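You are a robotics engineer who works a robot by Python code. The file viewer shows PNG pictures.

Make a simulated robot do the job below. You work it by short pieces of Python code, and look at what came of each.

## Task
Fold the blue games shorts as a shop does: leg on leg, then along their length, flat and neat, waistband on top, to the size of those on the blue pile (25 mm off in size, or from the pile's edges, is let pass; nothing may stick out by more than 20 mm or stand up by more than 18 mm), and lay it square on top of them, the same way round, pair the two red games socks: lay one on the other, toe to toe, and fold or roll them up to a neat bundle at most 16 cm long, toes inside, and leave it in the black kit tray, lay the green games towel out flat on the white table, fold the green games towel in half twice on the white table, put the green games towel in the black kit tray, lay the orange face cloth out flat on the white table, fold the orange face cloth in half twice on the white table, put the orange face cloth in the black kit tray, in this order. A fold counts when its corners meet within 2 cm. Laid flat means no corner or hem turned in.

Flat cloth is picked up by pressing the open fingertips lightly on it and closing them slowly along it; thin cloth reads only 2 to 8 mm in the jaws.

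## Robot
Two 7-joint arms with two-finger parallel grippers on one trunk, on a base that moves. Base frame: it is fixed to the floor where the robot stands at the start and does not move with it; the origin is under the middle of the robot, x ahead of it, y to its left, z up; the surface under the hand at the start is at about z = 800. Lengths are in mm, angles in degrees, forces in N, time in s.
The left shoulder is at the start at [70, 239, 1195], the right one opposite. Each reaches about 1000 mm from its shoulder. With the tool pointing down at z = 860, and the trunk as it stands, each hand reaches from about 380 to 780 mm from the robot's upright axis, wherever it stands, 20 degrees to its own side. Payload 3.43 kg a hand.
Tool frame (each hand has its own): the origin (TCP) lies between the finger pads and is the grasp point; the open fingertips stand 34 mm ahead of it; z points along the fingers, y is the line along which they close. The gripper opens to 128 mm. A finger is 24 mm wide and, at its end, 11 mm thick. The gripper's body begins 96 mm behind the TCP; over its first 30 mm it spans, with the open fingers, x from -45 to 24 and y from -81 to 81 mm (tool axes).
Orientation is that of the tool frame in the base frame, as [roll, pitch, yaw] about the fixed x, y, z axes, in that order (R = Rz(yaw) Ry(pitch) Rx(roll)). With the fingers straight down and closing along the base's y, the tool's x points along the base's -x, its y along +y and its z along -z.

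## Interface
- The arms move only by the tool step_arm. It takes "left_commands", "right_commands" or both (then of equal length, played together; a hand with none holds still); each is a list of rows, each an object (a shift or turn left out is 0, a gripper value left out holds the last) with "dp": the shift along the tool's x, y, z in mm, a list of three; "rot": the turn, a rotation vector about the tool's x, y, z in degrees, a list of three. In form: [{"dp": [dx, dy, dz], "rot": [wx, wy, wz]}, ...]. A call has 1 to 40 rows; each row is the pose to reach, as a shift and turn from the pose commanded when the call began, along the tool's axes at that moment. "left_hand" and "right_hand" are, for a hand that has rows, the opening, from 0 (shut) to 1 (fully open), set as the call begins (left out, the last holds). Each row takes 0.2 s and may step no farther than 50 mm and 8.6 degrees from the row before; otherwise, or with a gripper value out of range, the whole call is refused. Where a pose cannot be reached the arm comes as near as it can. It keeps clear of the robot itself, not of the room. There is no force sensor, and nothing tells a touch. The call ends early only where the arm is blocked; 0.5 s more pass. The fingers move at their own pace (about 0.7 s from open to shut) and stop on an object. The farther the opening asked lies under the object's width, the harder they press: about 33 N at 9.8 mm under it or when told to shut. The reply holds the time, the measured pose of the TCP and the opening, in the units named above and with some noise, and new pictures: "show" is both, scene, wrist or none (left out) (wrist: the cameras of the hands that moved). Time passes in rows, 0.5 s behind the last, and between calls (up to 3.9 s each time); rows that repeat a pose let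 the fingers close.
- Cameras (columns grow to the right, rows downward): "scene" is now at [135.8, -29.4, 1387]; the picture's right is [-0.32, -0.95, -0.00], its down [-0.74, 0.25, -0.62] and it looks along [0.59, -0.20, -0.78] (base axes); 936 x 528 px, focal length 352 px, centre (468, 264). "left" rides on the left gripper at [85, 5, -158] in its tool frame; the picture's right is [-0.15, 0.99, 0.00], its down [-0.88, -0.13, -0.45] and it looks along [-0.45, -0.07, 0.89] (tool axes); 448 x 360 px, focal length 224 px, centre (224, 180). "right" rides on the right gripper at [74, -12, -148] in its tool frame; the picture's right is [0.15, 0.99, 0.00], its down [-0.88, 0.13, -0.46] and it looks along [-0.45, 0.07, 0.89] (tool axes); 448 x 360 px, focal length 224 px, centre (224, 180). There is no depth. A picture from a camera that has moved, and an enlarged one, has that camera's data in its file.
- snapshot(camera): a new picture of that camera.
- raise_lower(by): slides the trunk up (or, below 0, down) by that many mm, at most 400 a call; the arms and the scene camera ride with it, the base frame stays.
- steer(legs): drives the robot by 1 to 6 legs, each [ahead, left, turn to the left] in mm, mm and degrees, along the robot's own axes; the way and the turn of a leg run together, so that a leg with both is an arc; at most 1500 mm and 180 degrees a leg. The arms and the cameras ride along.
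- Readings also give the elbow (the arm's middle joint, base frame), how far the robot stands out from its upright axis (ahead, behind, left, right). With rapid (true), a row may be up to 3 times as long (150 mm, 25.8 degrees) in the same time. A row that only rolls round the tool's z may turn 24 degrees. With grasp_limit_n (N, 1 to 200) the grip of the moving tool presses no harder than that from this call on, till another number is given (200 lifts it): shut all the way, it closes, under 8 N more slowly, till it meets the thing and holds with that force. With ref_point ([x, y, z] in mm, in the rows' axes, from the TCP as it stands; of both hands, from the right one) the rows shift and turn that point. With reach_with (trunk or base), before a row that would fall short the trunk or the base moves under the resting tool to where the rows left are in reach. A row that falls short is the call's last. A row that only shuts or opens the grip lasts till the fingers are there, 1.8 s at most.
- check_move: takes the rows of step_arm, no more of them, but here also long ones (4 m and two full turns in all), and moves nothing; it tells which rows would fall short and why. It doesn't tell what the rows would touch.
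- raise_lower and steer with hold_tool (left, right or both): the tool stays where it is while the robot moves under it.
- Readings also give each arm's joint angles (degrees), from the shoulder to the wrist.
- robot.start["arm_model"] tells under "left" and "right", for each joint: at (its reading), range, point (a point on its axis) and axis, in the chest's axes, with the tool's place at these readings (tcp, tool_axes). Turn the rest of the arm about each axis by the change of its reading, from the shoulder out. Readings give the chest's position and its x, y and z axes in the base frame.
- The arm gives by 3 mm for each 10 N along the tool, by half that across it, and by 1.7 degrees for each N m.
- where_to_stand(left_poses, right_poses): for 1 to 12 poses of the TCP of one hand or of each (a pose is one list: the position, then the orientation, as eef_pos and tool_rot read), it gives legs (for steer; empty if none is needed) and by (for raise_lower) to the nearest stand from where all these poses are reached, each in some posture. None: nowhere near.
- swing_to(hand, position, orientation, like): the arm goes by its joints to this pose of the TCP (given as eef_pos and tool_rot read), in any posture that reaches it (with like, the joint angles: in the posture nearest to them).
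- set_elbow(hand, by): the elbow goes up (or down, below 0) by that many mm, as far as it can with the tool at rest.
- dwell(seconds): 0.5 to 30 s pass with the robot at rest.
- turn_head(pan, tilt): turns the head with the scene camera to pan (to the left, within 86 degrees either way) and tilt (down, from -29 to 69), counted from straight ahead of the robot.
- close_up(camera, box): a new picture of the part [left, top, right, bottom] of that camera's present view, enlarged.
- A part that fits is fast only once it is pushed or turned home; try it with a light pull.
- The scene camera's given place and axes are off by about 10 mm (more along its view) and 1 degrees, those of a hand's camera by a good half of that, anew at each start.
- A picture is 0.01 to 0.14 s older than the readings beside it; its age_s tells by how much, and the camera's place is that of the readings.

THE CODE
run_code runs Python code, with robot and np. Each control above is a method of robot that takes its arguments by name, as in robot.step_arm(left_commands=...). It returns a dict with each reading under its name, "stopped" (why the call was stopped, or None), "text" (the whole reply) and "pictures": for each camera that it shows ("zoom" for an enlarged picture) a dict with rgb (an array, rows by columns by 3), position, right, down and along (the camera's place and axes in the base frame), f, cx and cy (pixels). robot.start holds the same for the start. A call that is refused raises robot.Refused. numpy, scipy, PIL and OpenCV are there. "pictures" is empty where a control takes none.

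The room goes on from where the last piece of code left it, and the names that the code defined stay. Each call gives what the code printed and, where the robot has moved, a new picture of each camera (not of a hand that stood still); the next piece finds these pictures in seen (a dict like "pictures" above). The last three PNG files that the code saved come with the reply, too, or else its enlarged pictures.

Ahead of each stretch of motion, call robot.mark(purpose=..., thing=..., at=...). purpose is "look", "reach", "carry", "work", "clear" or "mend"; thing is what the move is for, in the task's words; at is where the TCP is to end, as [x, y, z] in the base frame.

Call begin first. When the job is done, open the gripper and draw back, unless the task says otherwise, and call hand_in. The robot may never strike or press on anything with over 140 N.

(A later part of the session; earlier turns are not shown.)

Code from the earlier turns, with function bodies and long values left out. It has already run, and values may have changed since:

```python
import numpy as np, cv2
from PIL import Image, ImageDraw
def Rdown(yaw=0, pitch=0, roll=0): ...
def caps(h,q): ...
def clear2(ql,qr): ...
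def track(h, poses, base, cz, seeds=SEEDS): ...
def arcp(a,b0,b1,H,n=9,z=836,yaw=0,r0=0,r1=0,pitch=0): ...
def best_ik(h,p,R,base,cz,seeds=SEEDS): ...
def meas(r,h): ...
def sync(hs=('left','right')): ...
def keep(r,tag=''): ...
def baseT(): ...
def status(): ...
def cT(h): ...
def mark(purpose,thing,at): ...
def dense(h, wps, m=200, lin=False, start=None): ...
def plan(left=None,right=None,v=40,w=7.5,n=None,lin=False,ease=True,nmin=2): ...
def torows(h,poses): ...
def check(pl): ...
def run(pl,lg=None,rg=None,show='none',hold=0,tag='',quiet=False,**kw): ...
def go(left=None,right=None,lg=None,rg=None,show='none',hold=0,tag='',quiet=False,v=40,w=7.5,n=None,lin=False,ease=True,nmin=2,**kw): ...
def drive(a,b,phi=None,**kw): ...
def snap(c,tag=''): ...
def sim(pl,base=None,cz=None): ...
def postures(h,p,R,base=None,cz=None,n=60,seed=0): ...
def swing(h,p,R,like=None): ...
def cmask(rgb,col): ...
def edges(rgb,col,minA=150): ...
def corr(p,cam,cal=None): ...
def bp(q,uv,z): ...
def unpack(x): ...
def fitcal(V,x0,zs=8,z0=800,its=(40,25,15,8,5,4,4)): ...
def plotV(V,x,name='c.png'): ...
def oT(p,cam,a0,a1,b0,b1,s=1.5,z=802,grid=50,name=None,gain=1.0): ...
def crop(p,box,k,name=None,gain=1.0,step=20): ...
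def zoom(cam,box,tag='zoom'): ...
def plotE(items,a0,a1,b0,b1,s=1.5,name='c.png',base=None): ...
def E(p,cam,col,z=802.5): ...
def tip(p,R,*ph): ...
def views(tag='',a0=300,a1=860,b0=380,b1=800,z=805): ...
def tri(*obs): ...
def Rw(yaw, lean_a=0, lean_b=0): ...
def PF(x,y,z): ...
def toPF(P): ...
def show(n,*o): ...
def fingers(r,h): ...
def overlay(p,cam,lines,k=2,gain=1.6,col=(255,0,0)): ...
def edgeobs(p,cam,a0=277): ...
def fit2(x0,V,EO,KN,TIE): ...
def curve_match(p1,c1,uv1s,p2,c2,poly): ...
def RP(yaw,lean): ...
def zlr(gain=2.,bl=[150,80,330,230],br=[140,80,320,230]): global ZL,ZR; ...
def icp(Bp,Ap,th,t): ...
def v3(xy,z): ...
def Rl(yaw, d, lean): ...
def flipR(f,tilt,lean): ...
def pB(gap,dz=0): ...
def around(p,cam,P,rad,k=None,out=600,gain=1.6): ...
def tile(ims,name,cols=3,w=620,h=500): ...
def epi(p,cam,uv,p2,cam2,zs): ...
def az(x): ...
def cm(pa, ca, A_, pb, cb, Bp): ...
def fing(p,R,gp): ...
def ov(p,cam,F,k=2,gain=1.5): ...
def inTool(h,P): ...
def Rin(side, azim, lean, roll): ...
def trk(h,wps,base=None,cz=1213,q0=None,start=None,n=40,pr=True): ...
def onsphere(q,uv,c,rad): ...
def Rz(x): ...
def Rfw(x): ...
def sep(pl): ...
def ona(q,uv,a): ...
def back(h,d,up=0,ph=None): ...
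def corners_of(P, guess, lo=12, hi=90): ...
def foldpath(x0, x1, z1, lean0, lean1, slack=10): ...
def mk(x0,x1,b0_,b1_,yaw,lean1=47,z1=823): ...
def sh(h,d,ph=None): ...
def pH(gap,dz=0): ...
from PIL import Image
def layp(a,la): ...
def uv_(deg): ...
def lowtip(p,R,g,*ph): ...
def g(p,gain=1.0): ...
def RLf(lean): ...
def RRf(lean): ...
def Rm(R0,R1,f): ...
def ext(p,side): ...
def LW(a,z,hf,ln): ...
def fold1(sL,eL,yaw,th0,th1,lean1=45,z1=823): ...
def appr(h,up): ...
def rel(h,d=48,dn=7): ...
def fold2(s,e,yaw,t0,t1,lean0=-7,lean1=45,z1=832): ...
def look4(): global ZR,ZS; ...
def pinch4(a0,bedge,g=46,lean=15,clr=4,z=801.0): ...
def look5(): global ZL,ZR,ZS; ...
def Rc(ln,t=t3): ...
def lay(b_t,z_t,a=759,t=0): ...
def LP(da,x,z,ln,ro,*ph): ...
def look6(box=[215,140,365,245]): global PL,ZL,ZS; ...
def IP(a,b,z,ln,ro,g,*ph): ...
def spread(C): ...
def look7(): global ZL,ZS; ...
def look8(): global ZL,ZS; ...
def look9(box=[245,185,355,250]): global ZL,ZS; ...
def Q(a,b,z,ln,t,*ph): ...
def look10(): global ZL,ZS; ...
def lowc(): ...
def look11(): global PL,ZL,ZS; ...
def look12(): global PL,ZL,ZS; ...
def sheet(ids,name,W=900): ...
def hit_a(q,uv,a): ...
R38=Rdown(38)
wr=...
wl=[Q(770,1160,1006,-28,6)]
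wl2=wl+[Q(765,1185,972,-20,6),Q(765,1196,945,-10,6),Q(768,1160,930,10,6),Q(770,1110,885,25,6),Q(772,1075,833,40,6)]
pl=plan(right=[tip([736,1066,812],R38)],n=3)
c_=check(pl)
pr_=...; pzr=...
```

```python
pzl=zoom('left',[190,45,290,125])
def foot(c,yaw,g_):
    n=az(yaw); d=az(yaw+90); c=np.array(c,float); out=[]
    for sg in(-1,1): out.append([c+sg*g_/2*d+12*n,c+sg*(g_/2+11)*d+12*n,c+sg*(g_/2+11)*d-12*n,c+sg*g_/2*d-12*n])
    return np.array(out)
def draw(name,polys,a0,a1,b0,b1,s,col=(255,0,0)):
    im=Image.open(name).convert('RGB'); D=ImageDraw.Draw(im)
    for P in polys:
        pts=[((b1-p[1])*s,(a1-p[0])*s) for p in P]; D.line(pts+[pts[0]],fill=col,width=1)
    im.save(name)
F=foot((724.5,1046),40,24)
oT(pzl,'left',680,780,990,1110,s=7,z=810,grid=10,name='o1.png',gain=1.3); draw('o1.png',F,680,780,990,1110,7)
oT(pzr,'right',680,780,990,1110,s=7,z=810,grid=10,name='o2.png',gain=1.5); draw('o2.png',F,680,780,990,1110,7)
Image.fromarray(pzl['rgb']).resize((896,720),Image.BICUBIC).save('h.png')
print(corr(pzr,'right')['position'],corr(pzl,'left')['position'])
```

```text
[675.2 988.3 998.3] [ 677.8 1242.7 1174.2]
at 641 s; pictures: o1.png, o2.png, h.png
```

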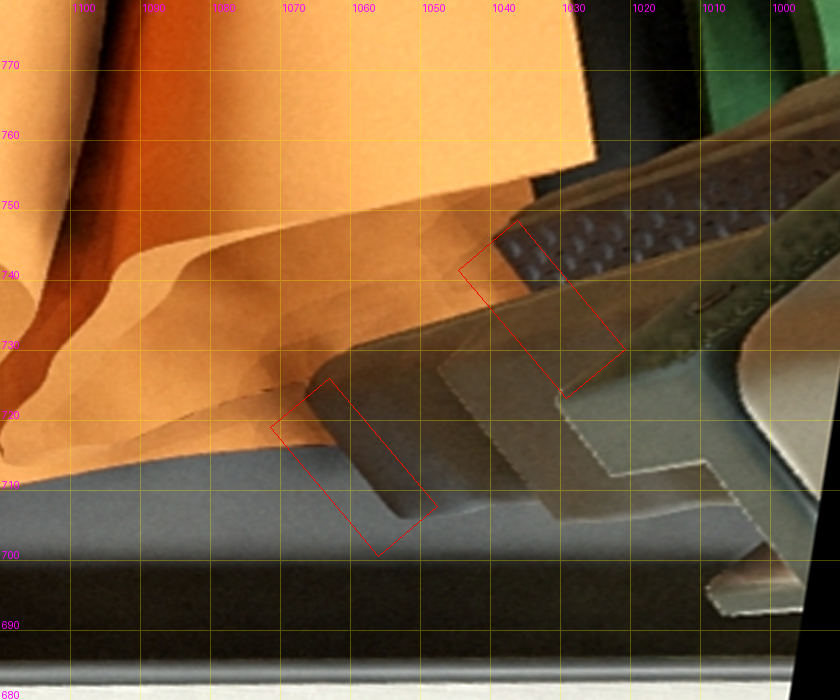

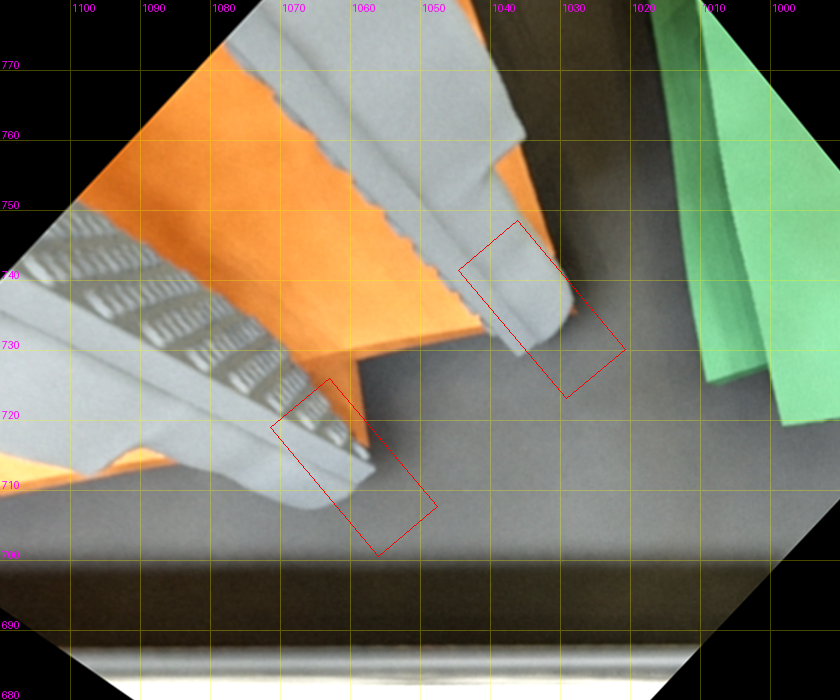

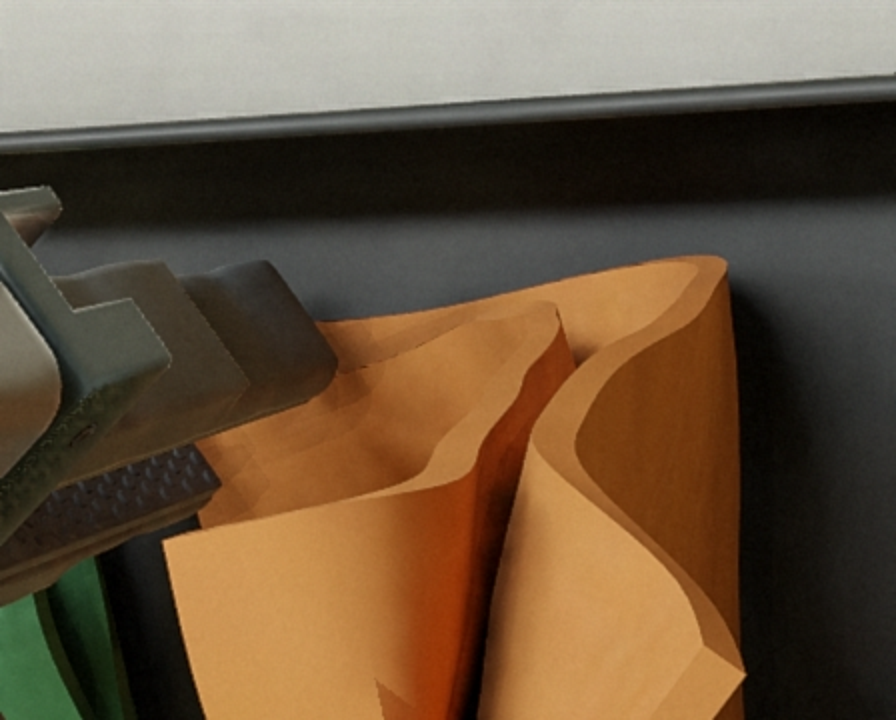

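```python
R40=Rdown(40); c0=np.array([724.2,1044.3])
print('tube end',bp(corr(pr_,'right'),[153,263],815))
mark('mend','orange face cloth',tip([*c0,807.5],R40)[0])
pl={'right':[tip([725.5,1046,820],Rdown(39)),tip([*c0,814],R40),tip([*c0,809],R40),tip([*c0,807.7],R40)]}
run(pl,rg=26,quiet=True)
pz0=zoom('right',[160,100,300,212])
pl={'right':[tip([*(c0+np.array([-6.,1.])*s),807.7],R40) for s in (0.1,0.35,0.6,0.85,1,1)]}
run(pl,rg=3,grasp_limit_n=7)
pr_=snap('right'); pzr=zoom('right',[160,100,300,212]); pz=zoom('scene',[330,170,460,243]); pzl=zoom('left',[190,45,290,125])
Image.fromarray(pz['rgb']).save('z.png')
Image.fromarray(np.hstack([pz0['rgb'],pzr['rgb'],pzl['rgb']])).resize((2016,540),Image.BICUBIC).save('h.png')
oT(pzl,'left',680,780,990,1140,s=6,z=810,grid=10,name='o1.png',gain=1.3)
```

```text
tube end [ 873.  1077.2  815. ]
left T [ 768.1 1180.8 1036. ] err [-0.3 -0.6 -0.3] rot err 0.2 gap 6.2 q [ 76.  45. -72.  78. 100. -80.  36.] elbow [ 446.5 1428.9 1222. ]
right T [ 718.8 1045.1  842.1] err [ 0.6 -0.2  0.4] rot err 0.3 gap 3.0 q [ 70. -10. -90.  48.  72. -80.  19.] elbow [ 517.8  777.2 1149. ]
t 644.9 base [ 55.3 909.1   0. ] chest z 1288.1 stopped None
at 645 s; pictures: scene, right, z.png, o1.png
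```

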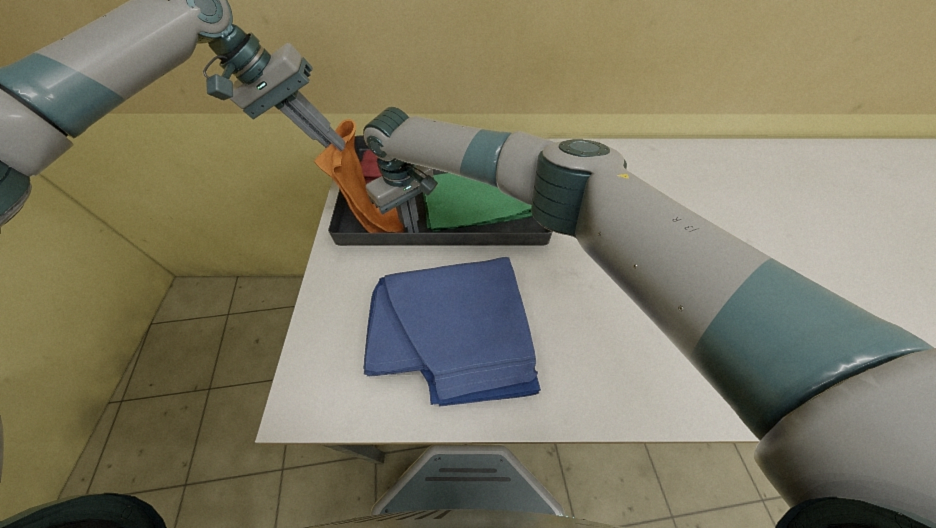

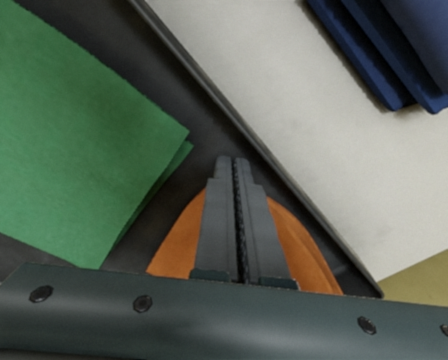

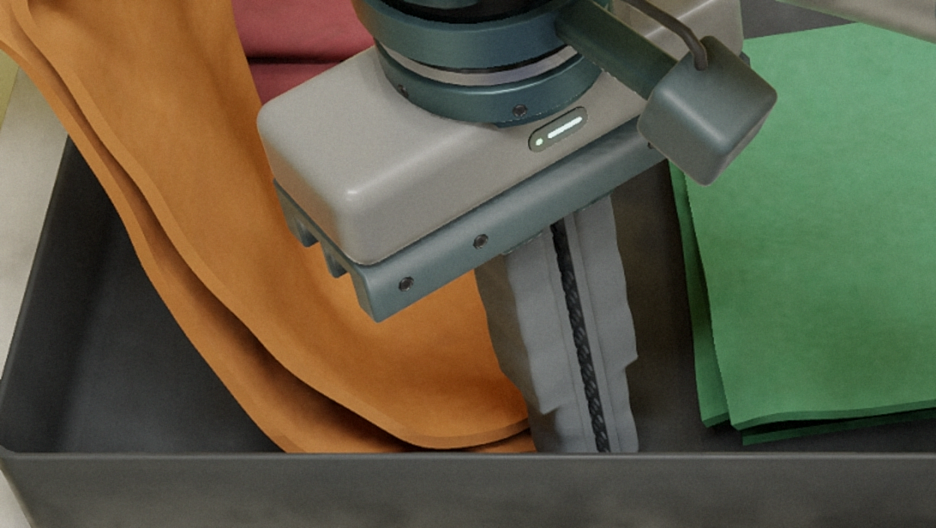

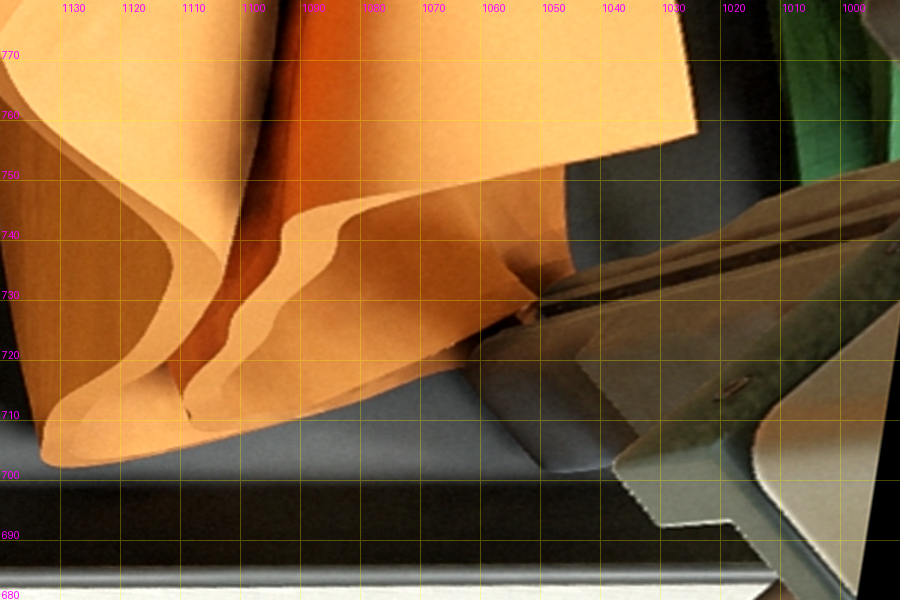

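```python
R30=Rdown(30)
mark('mend','orange face cloth',Q(769,1222,992,-38,2)[0])
pl=plan(left=[Q(769,1222,992,-38,2)],right=[tip([713,1046,807.7],R30)],n=7)
c_=check(pl); sim(pl)
if 'every row' in c_['text']:
    run(pl,hold=1)
    pr_=snap('right'); pl_=snap('left'); pz=zoom('scene',[310,140,490,242]); pzr=zoom('right',[120,140,380,349])
    Image.fromarray(pz['rgb']).save('z.png')
    Image.fromarray(np.hstack([pl_['rgb'],pzr['rgb']])).resize((1792,720),Image.BICUBIC).save('h.png')
    oT(pl_,'left',660,900,980,1230,s=3.5,z=810,grid=20,name='ol.png',gain=1.3)
```

```text
every row is in reach
left ik err 0.5 q end [ 71.  46. -67.  62. 111. -82.  14.]
right ik err 0.2 q end [ 70. -11. -89.  45.  72. -80.  28.]
clear [ 62.4 265.7]
left T [ 768.1 1242.2 1018.3] err [-0.2 -0.7 -0.5] rot err 0.1 gap 6.2 q [ 71.  48. -66.  66. 110. -82.  16.] elbow [ 424.8 1445.5 1198. ]
right T [ 712.8 1045.7  842. ] err [-0.2 -0.3  0.3] rot err 0.2 gap 3.0 q [ 70.  -9. -89.  50.  71. -81.  31.] elbow [ 518.4  770.9 1145. ]
t 646.7 base [ 55.3 909.1   0. ] chest z 1288.1 stopped None
at 647 s; pictures: scene, right, left, z.png, h.png, ol.png
```

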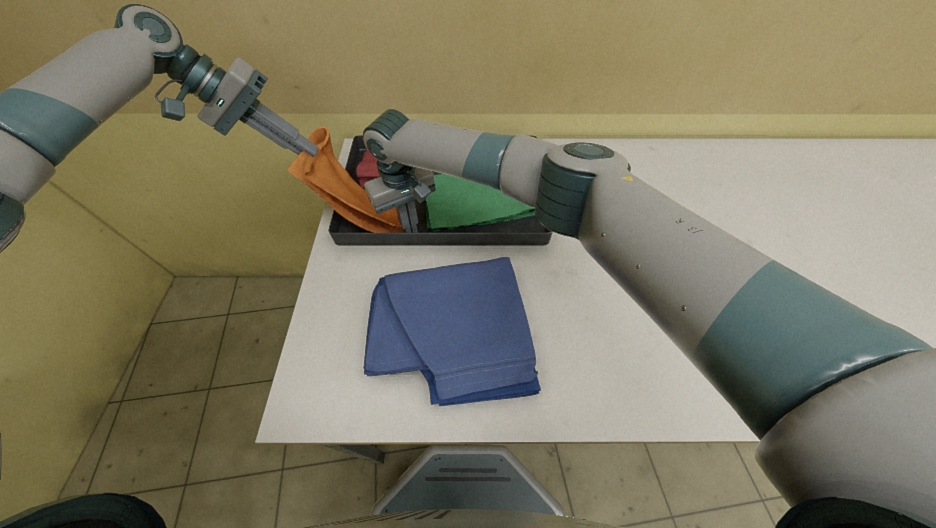

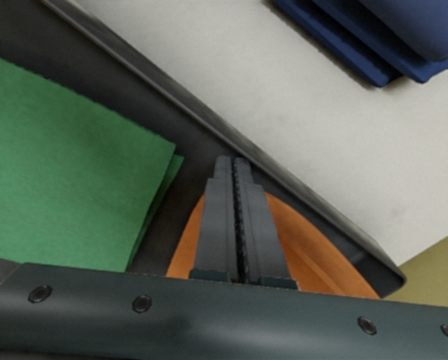

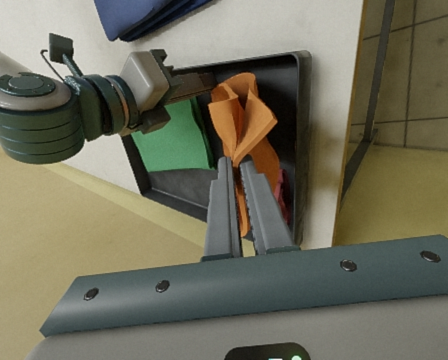

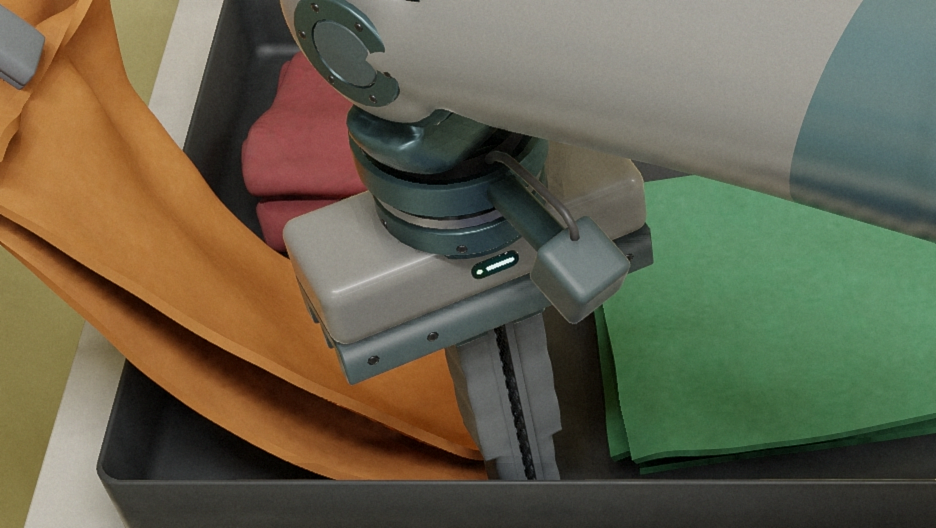

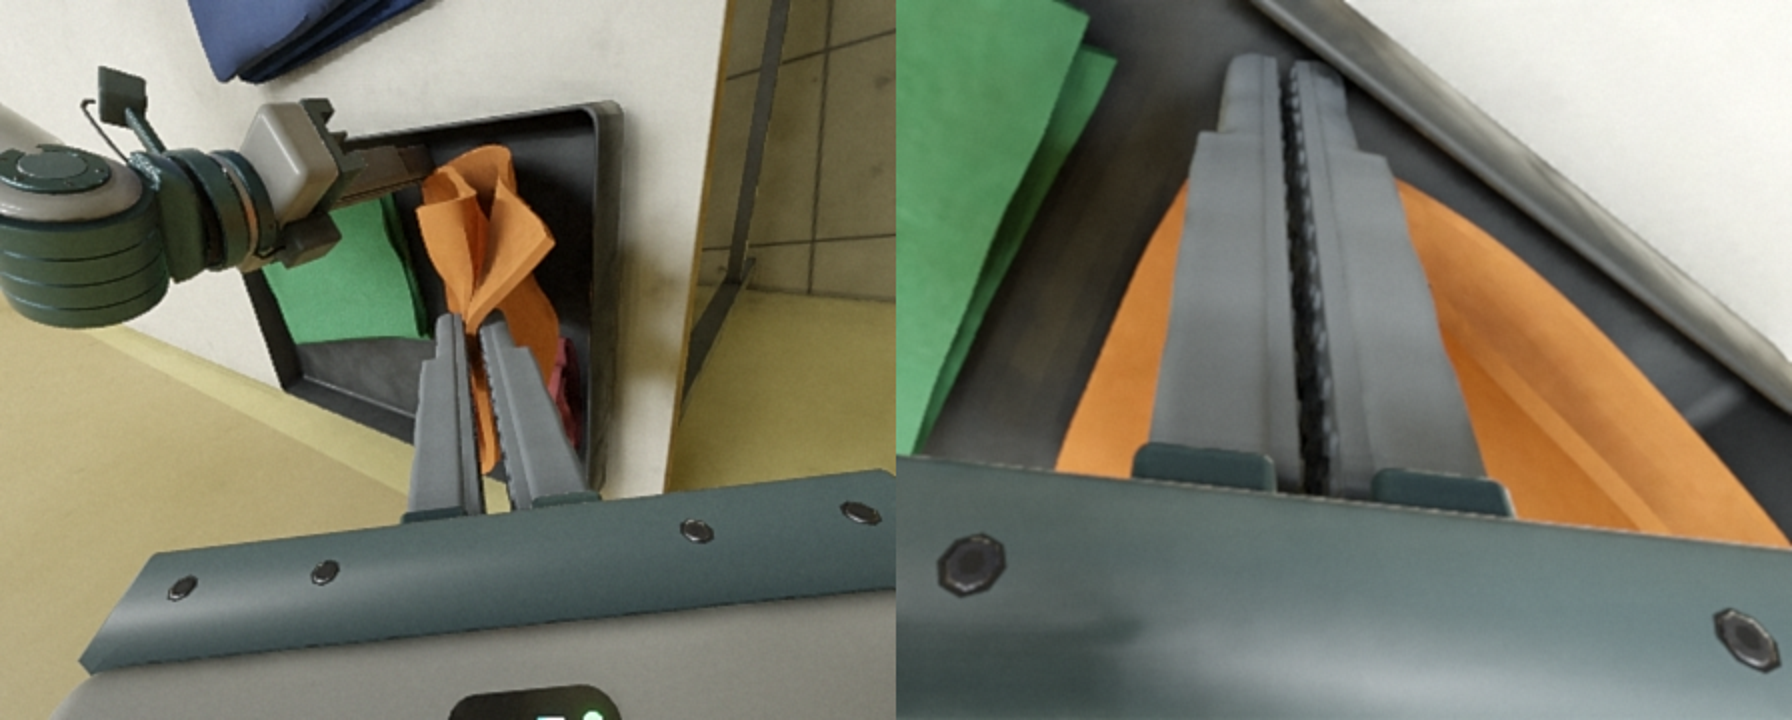

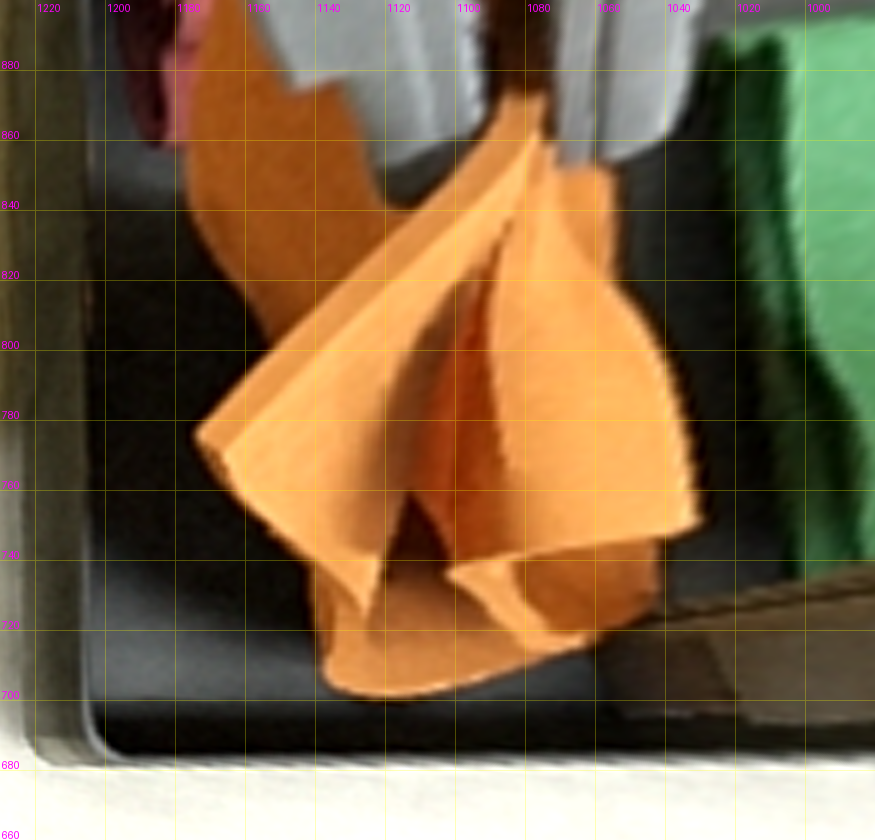

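```python
mark('mend','orange face cloth',Q(768,1200,938,-10,2)[0])
pl=plan(left=[Q(769,1218,966,-27,2),Q(768,1200,938,-10,2)],n=8)
c_=check(pl); sim(pl)
if 'every row' in c_['text']:
    run(pl,hold=1)
    pr_=snap('right'); pl_=snap('left'); pz=zoom('scene',[310,150,490,252]); pzl=zoom('left',[150,20,340,173])
    Image.fromarray(pz['rgb']).save('z.png')
    Image.fromarray(np.hstack([pl_['rgb'],pzl['rgb']])).resize((1792,720),Image.BICUBIC).save('h.png')
    oT(pl_,'left',660,900,980,1230,s=3.5,z=812,grid=20,name='ol.png',gain=1.3)
```

```text
every row is in reach
left ik err 0.1 q end [ 77.  40. -80.  72.  88. -83.  34.]
clear [ 55.3 273.4]
left T [ 767.5 1205.6  971.4] err [-0.3 -0.3 -0.1] rot err 0.3 gap 6.2 q [ 77.  41. -80.  76.  88. -83.  36.] elbow [ 463.9 1407.1 1218. ]
right T [ 712.7 1045.9  842. ] err [-0.3 -0.1  0.3] rot err 0.4 gap 3.0 q [ 70.  -9. -89.  50.  71. -81.  31.] elbow [ 518.   771.8 1145. ]
t 648.8 base [ 55.3 909.1   0. ] chest z 1289.0 stopped None
at 649 s; pictures: scene, left, z.png, h.png, ol.png
```

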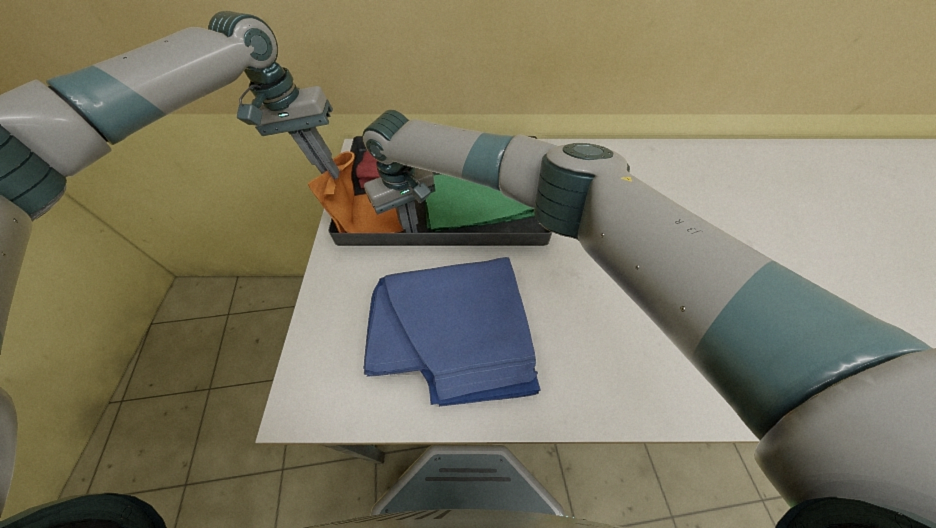

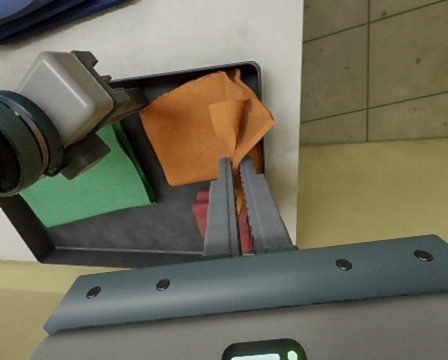

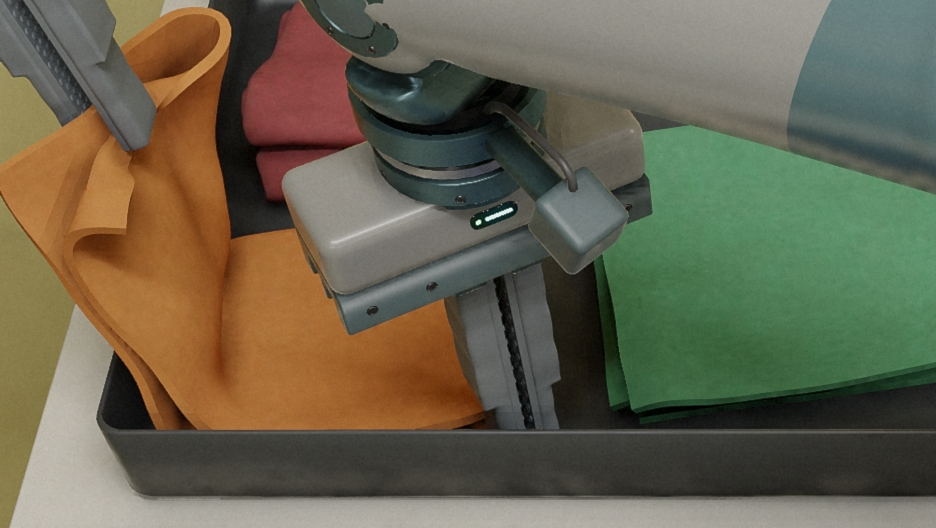

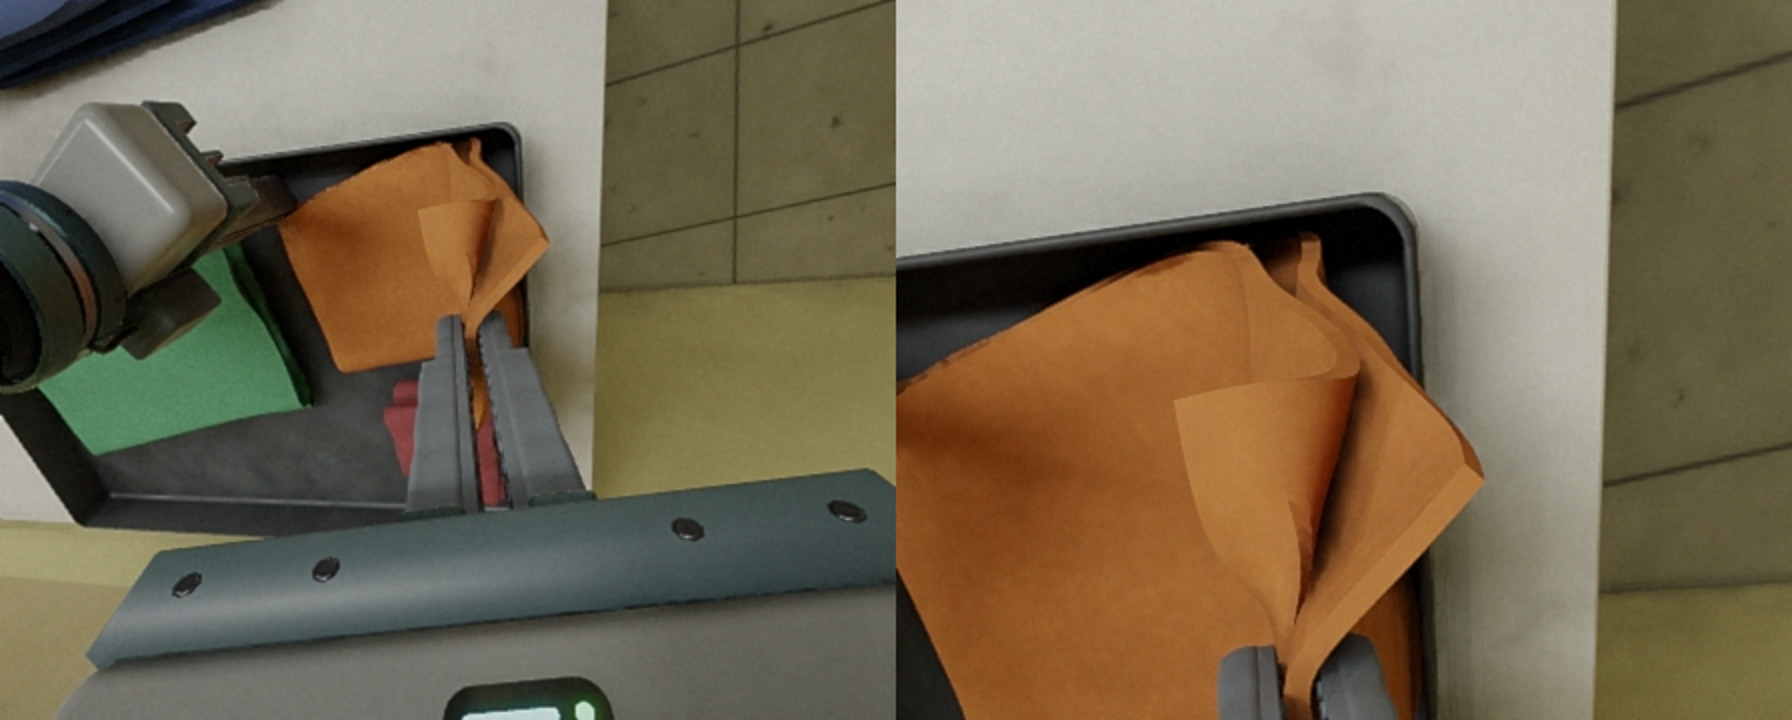

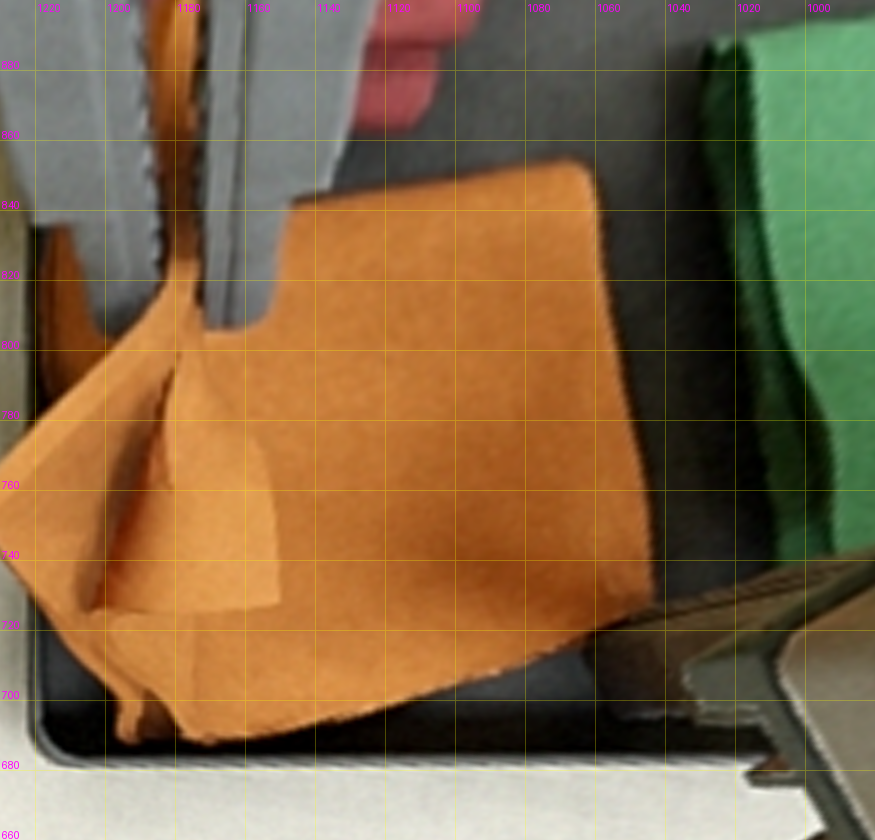

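```python
mark('mend','orange face cloth',Q(783,1198,938,-8,0)[0])
pl=plan(left=[Q(778,1218,962,-18,1),Q(786,1218,962,-18,0),Q(783,1198,938,-8,0)],n=9)
c_=check(pl); sim(pl)
if 'every row' in c_['text']:
    run(pl,hold=1)
    pr_=snap('right'); pl_=snap('left'); pz=zoom('scene',[310,150,490,252]); pzl=zoom('left',[100,30,290,183])
    Image.fromarray(pz['rgb']).save('z.png')
    Image.fromarray(np.hstack([pr_['rgb'],pzl['rgb']])).resize((1792,720),Image.BICUBIC).save('h.png')
    oT(pl_,'left',660,900,980,1230,s=3.5,z=812,grid=20,name='ol.png',gain=1.3)
```

```text
every row is in reach
left ik err 0.5 q end [ 78.  37. -81.  68.  87. -84.  30.]
clear [ 56.1 272.4]
left T [ 782.9 1202.4  971.3] err [-0.1 -0.4 -0.4] rot err 0.4 gap 5.9 q [ 79.  38. -82.  72.  88. -84.  32.] elbow [ 477.  1389.9 1224. ]
right T [ 712.5 1045.9  842. ] err [-0.5 -0.1  0.3] rot err 0.3 gap 3.0 q [ 70.  -9. -89.  50.  71. -81.  31.] elbow [ 518.   771.8 1145. ]
t 651.2 base [ 55.3 909.1   0. ] chest z 1288.1 stopped None
at 651 s; pictures: scene, left, z.png, h.png, ol.png
```

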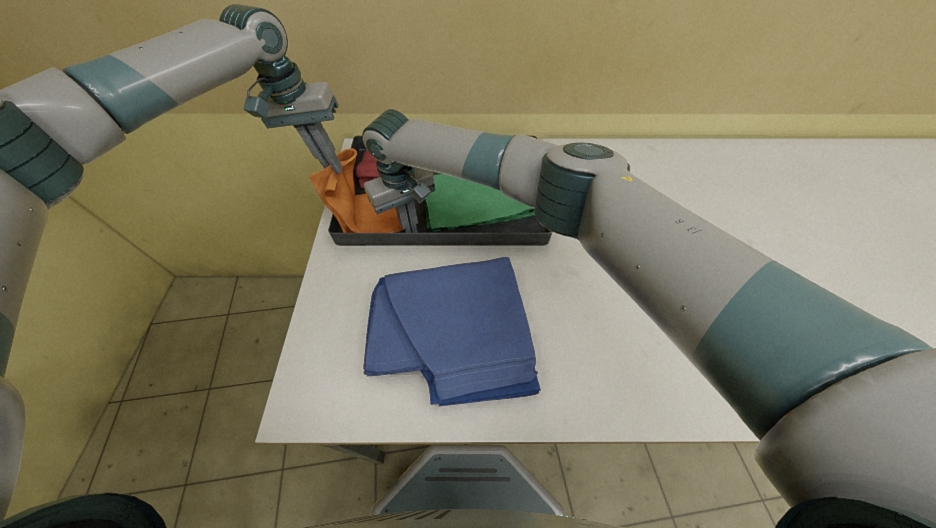

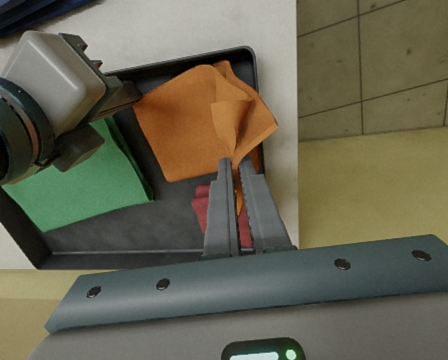

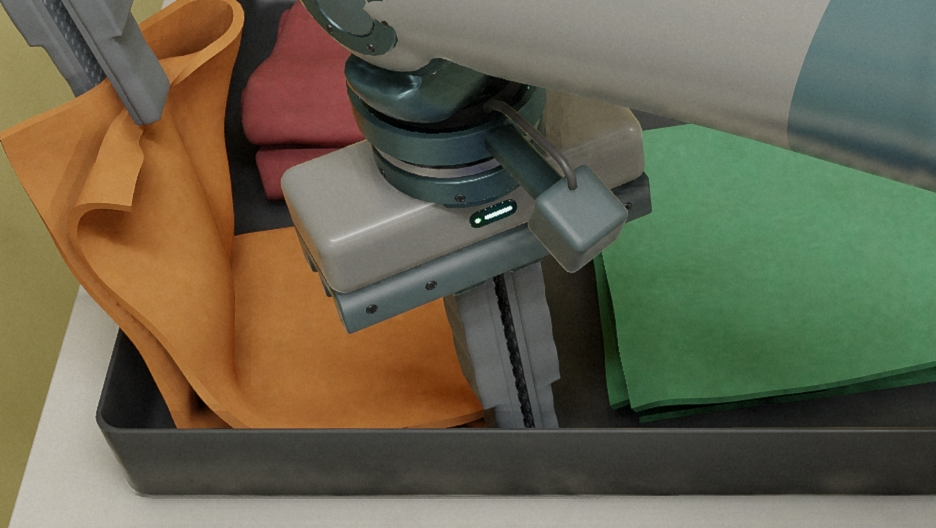

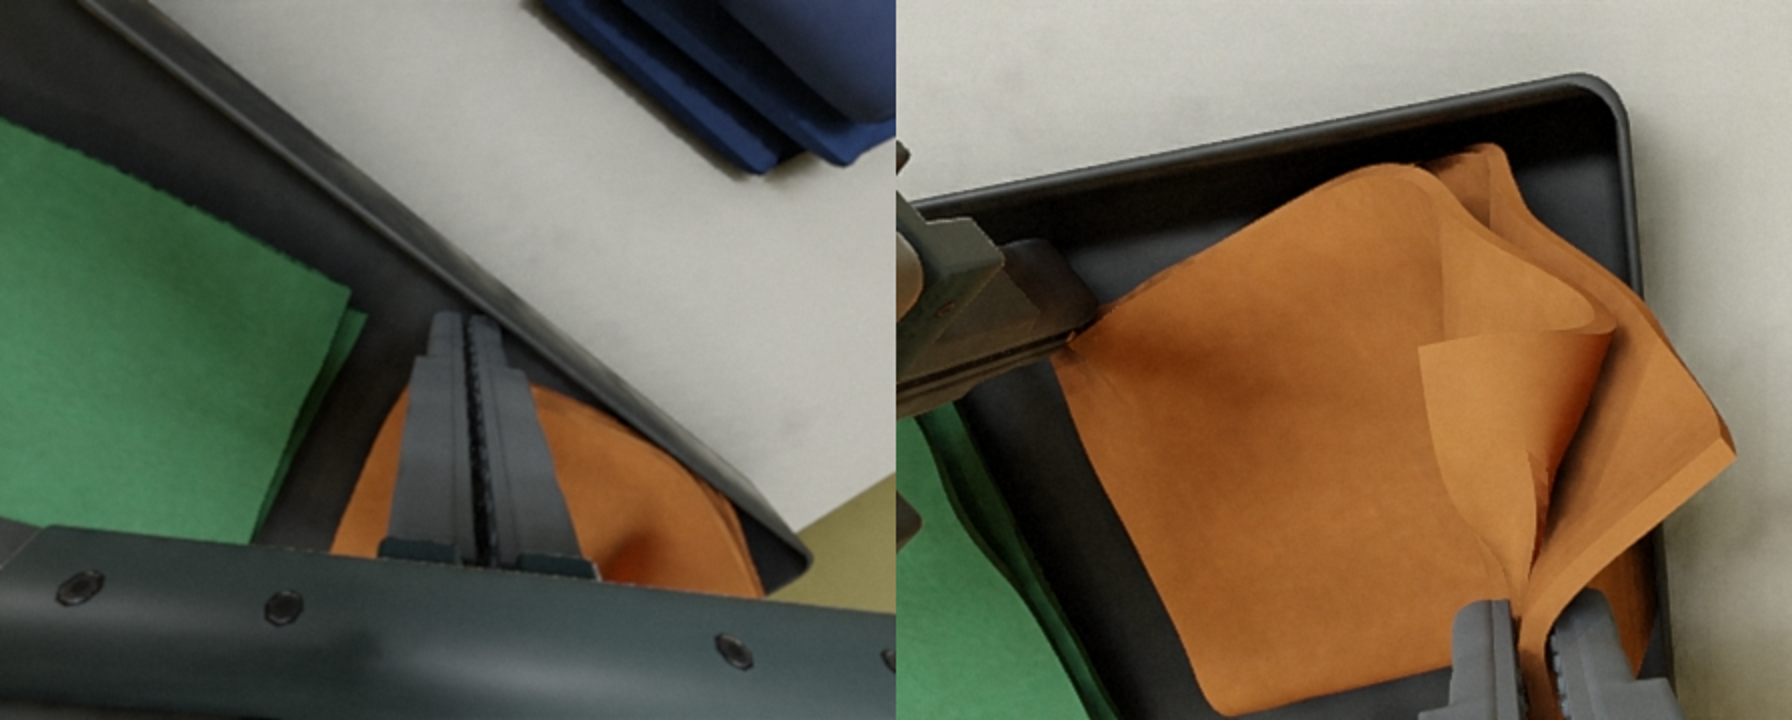

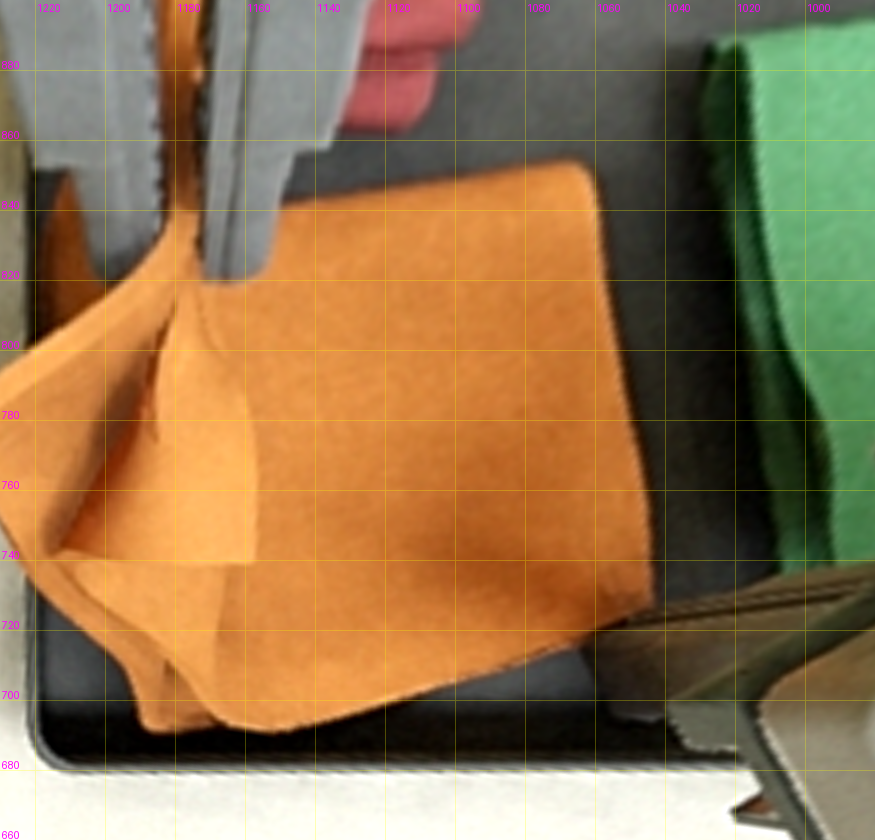

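```python
mark('clear','orange face cloth',tip([722,1022,850],R30)[0])
pl={'right':[tip(p,R30) for p in ([713,1046,810],[713,1046,816],[714,1044,827],[717,1036,840],[722,1022,850])]}
c_=check(pl)
if 'every row' in c_['text']:
    run(pl,hold=0)
    pr_=snap('right'); pl_=snap('left'); pz=zoom('scene',[310,150,490,252]); pzl=zoom('left',[100,50,200,130]); pzr=zoom('right',[200,130,380,275])
    Image.fromarray(pz['rgb']).save('z.png')
    Image.fromarray(np.hstack([pzr['rgb'],pzl['rgb']])).resize((1792,720),Image.BICUBIC).save('h.png')
    oT(pzl,'left',680,780,1000,1120,s=7,z=812,grid=10,name='ol.png',gain=1.3)
```

```text
every row is in reach
left T [ 783.1 1202.5  971.1] err [ 0.1 -0.3 -0.6] rot err 0.4 gap 5.9 q [ 79.  38. -82.  72.  88. -84.  32.] elbow [ 476.6 1390.9 1224. ]
right T [ 721.  1021.6  883.8] err [-1.  -0.4 -0.2] rot err 0.3 gap 3.0 q [ 73.  -5. -88.  57.  74. -84.  32.] elbow [ 532.3  739.8 1168. ]
t 652.9 base [ 55.3 909.1   0. ] chest z 1288.5 stopped None
at 653 s; pictures: scene, right, z.png, h.png, ol.png
```

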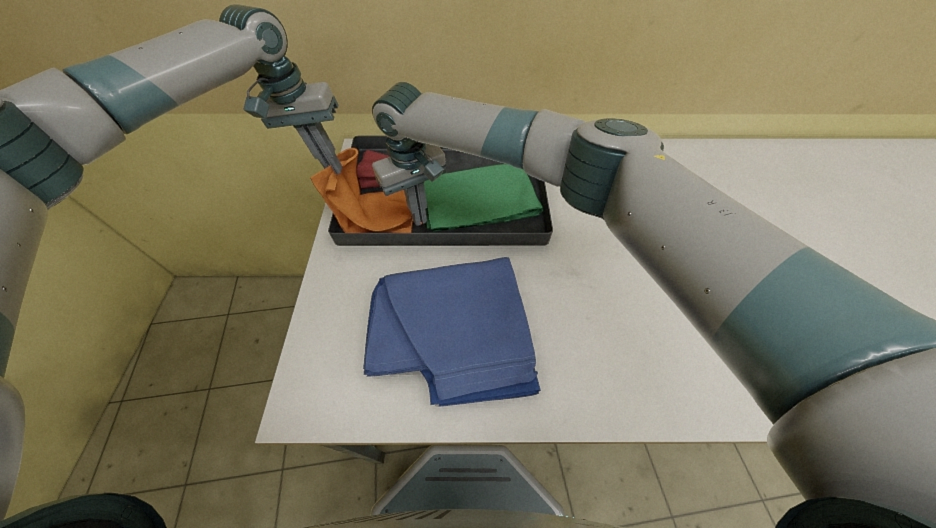

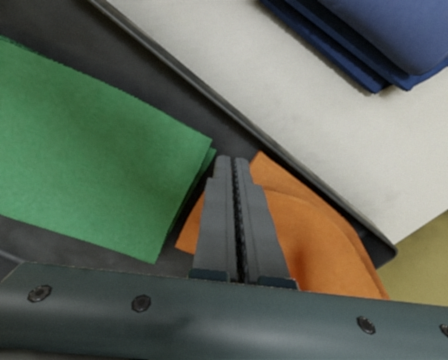

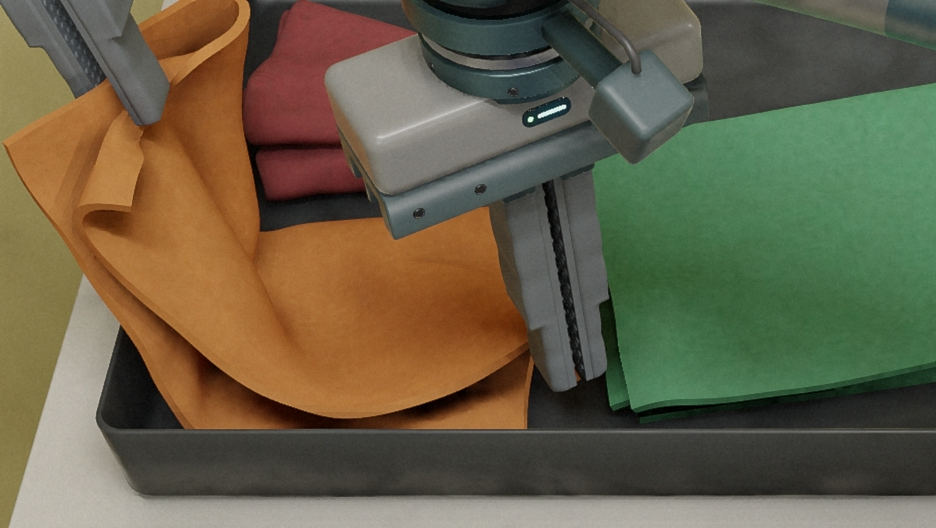

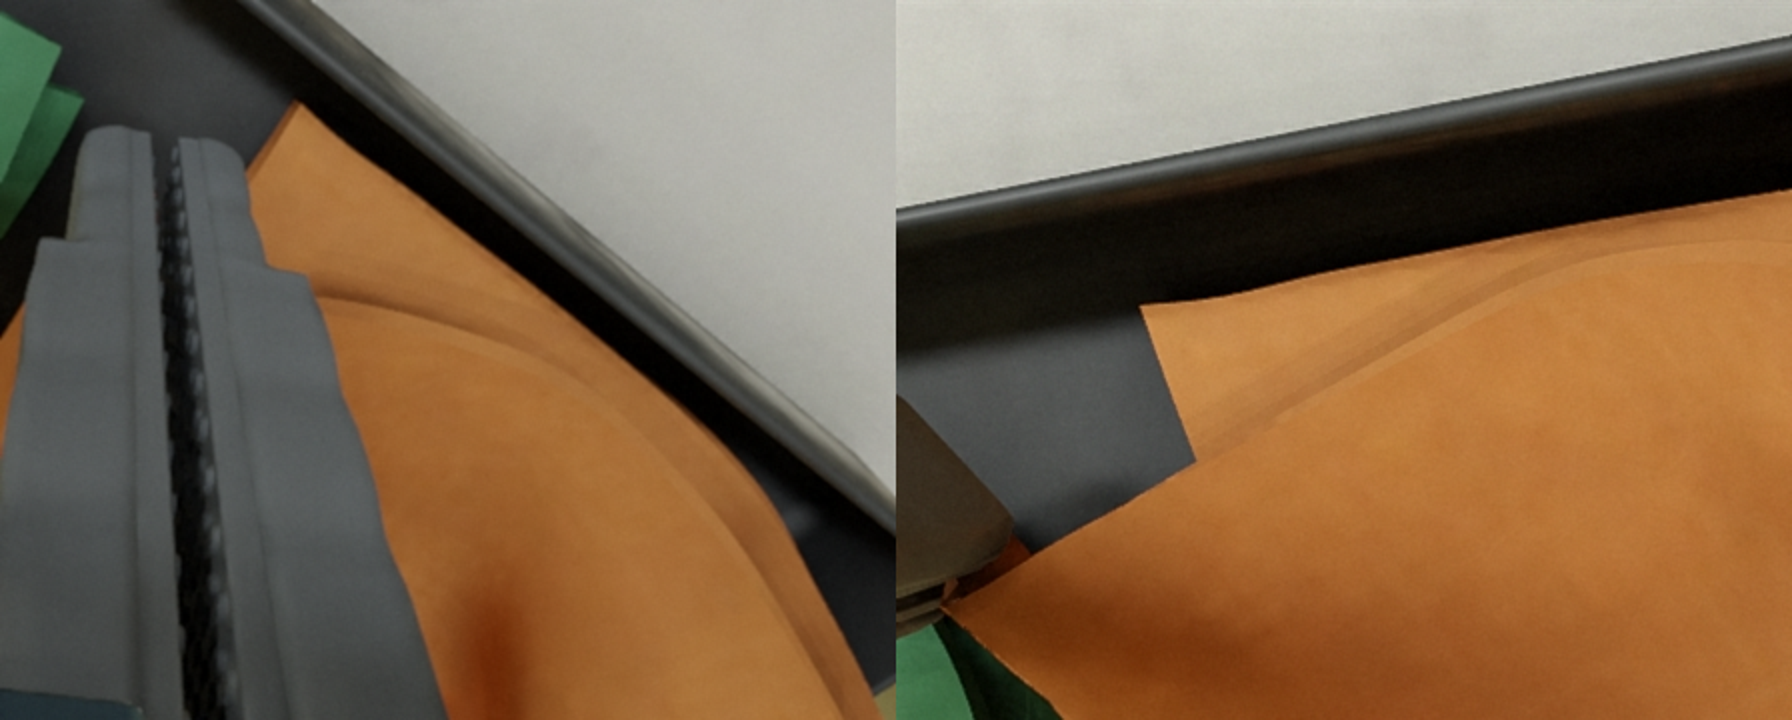

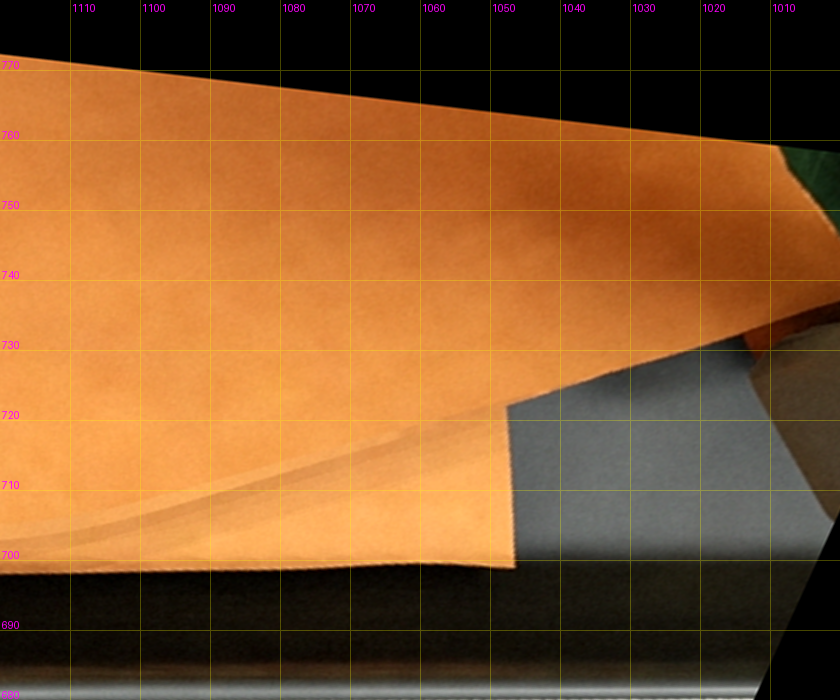

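```python
q=corr(pzl,'left')
for z in (846,850,854): print(z,bp(q,[24.5,304],z))
pz2=zoom('scene',[395,200,445,228]); pzl2=zoom('left',[70,95,130,143])
Image.fromarray(pz2['rgb']).save('z.png'); Image.fromarray(pzl2['rgb']).resize((896,720),Image.BICUBIC).save('h.png')
oT(pl_,'left',660,900,980,1230,s=3.5,z=812,grid=20,name='ol.png',gain=1.3)
# rim height from two cameras
for cam,p in (('left',pl_),('right',pr_),('scene',pz)): print(cam,corr(p,cam)['position'])
```

```text
846 [ 734.3 1020.1  846. ]
850 [ 733.8 1023.   850. ]
854 [ 733.3 1025.9  854. ]
left [ 698.3 1225.3 1125.1]
right [ 660.   970.2 1024.8]
scene [ 202.3  913.2 1460.9]
at 653 s; pictures: z.png, h.png, ol.png
```

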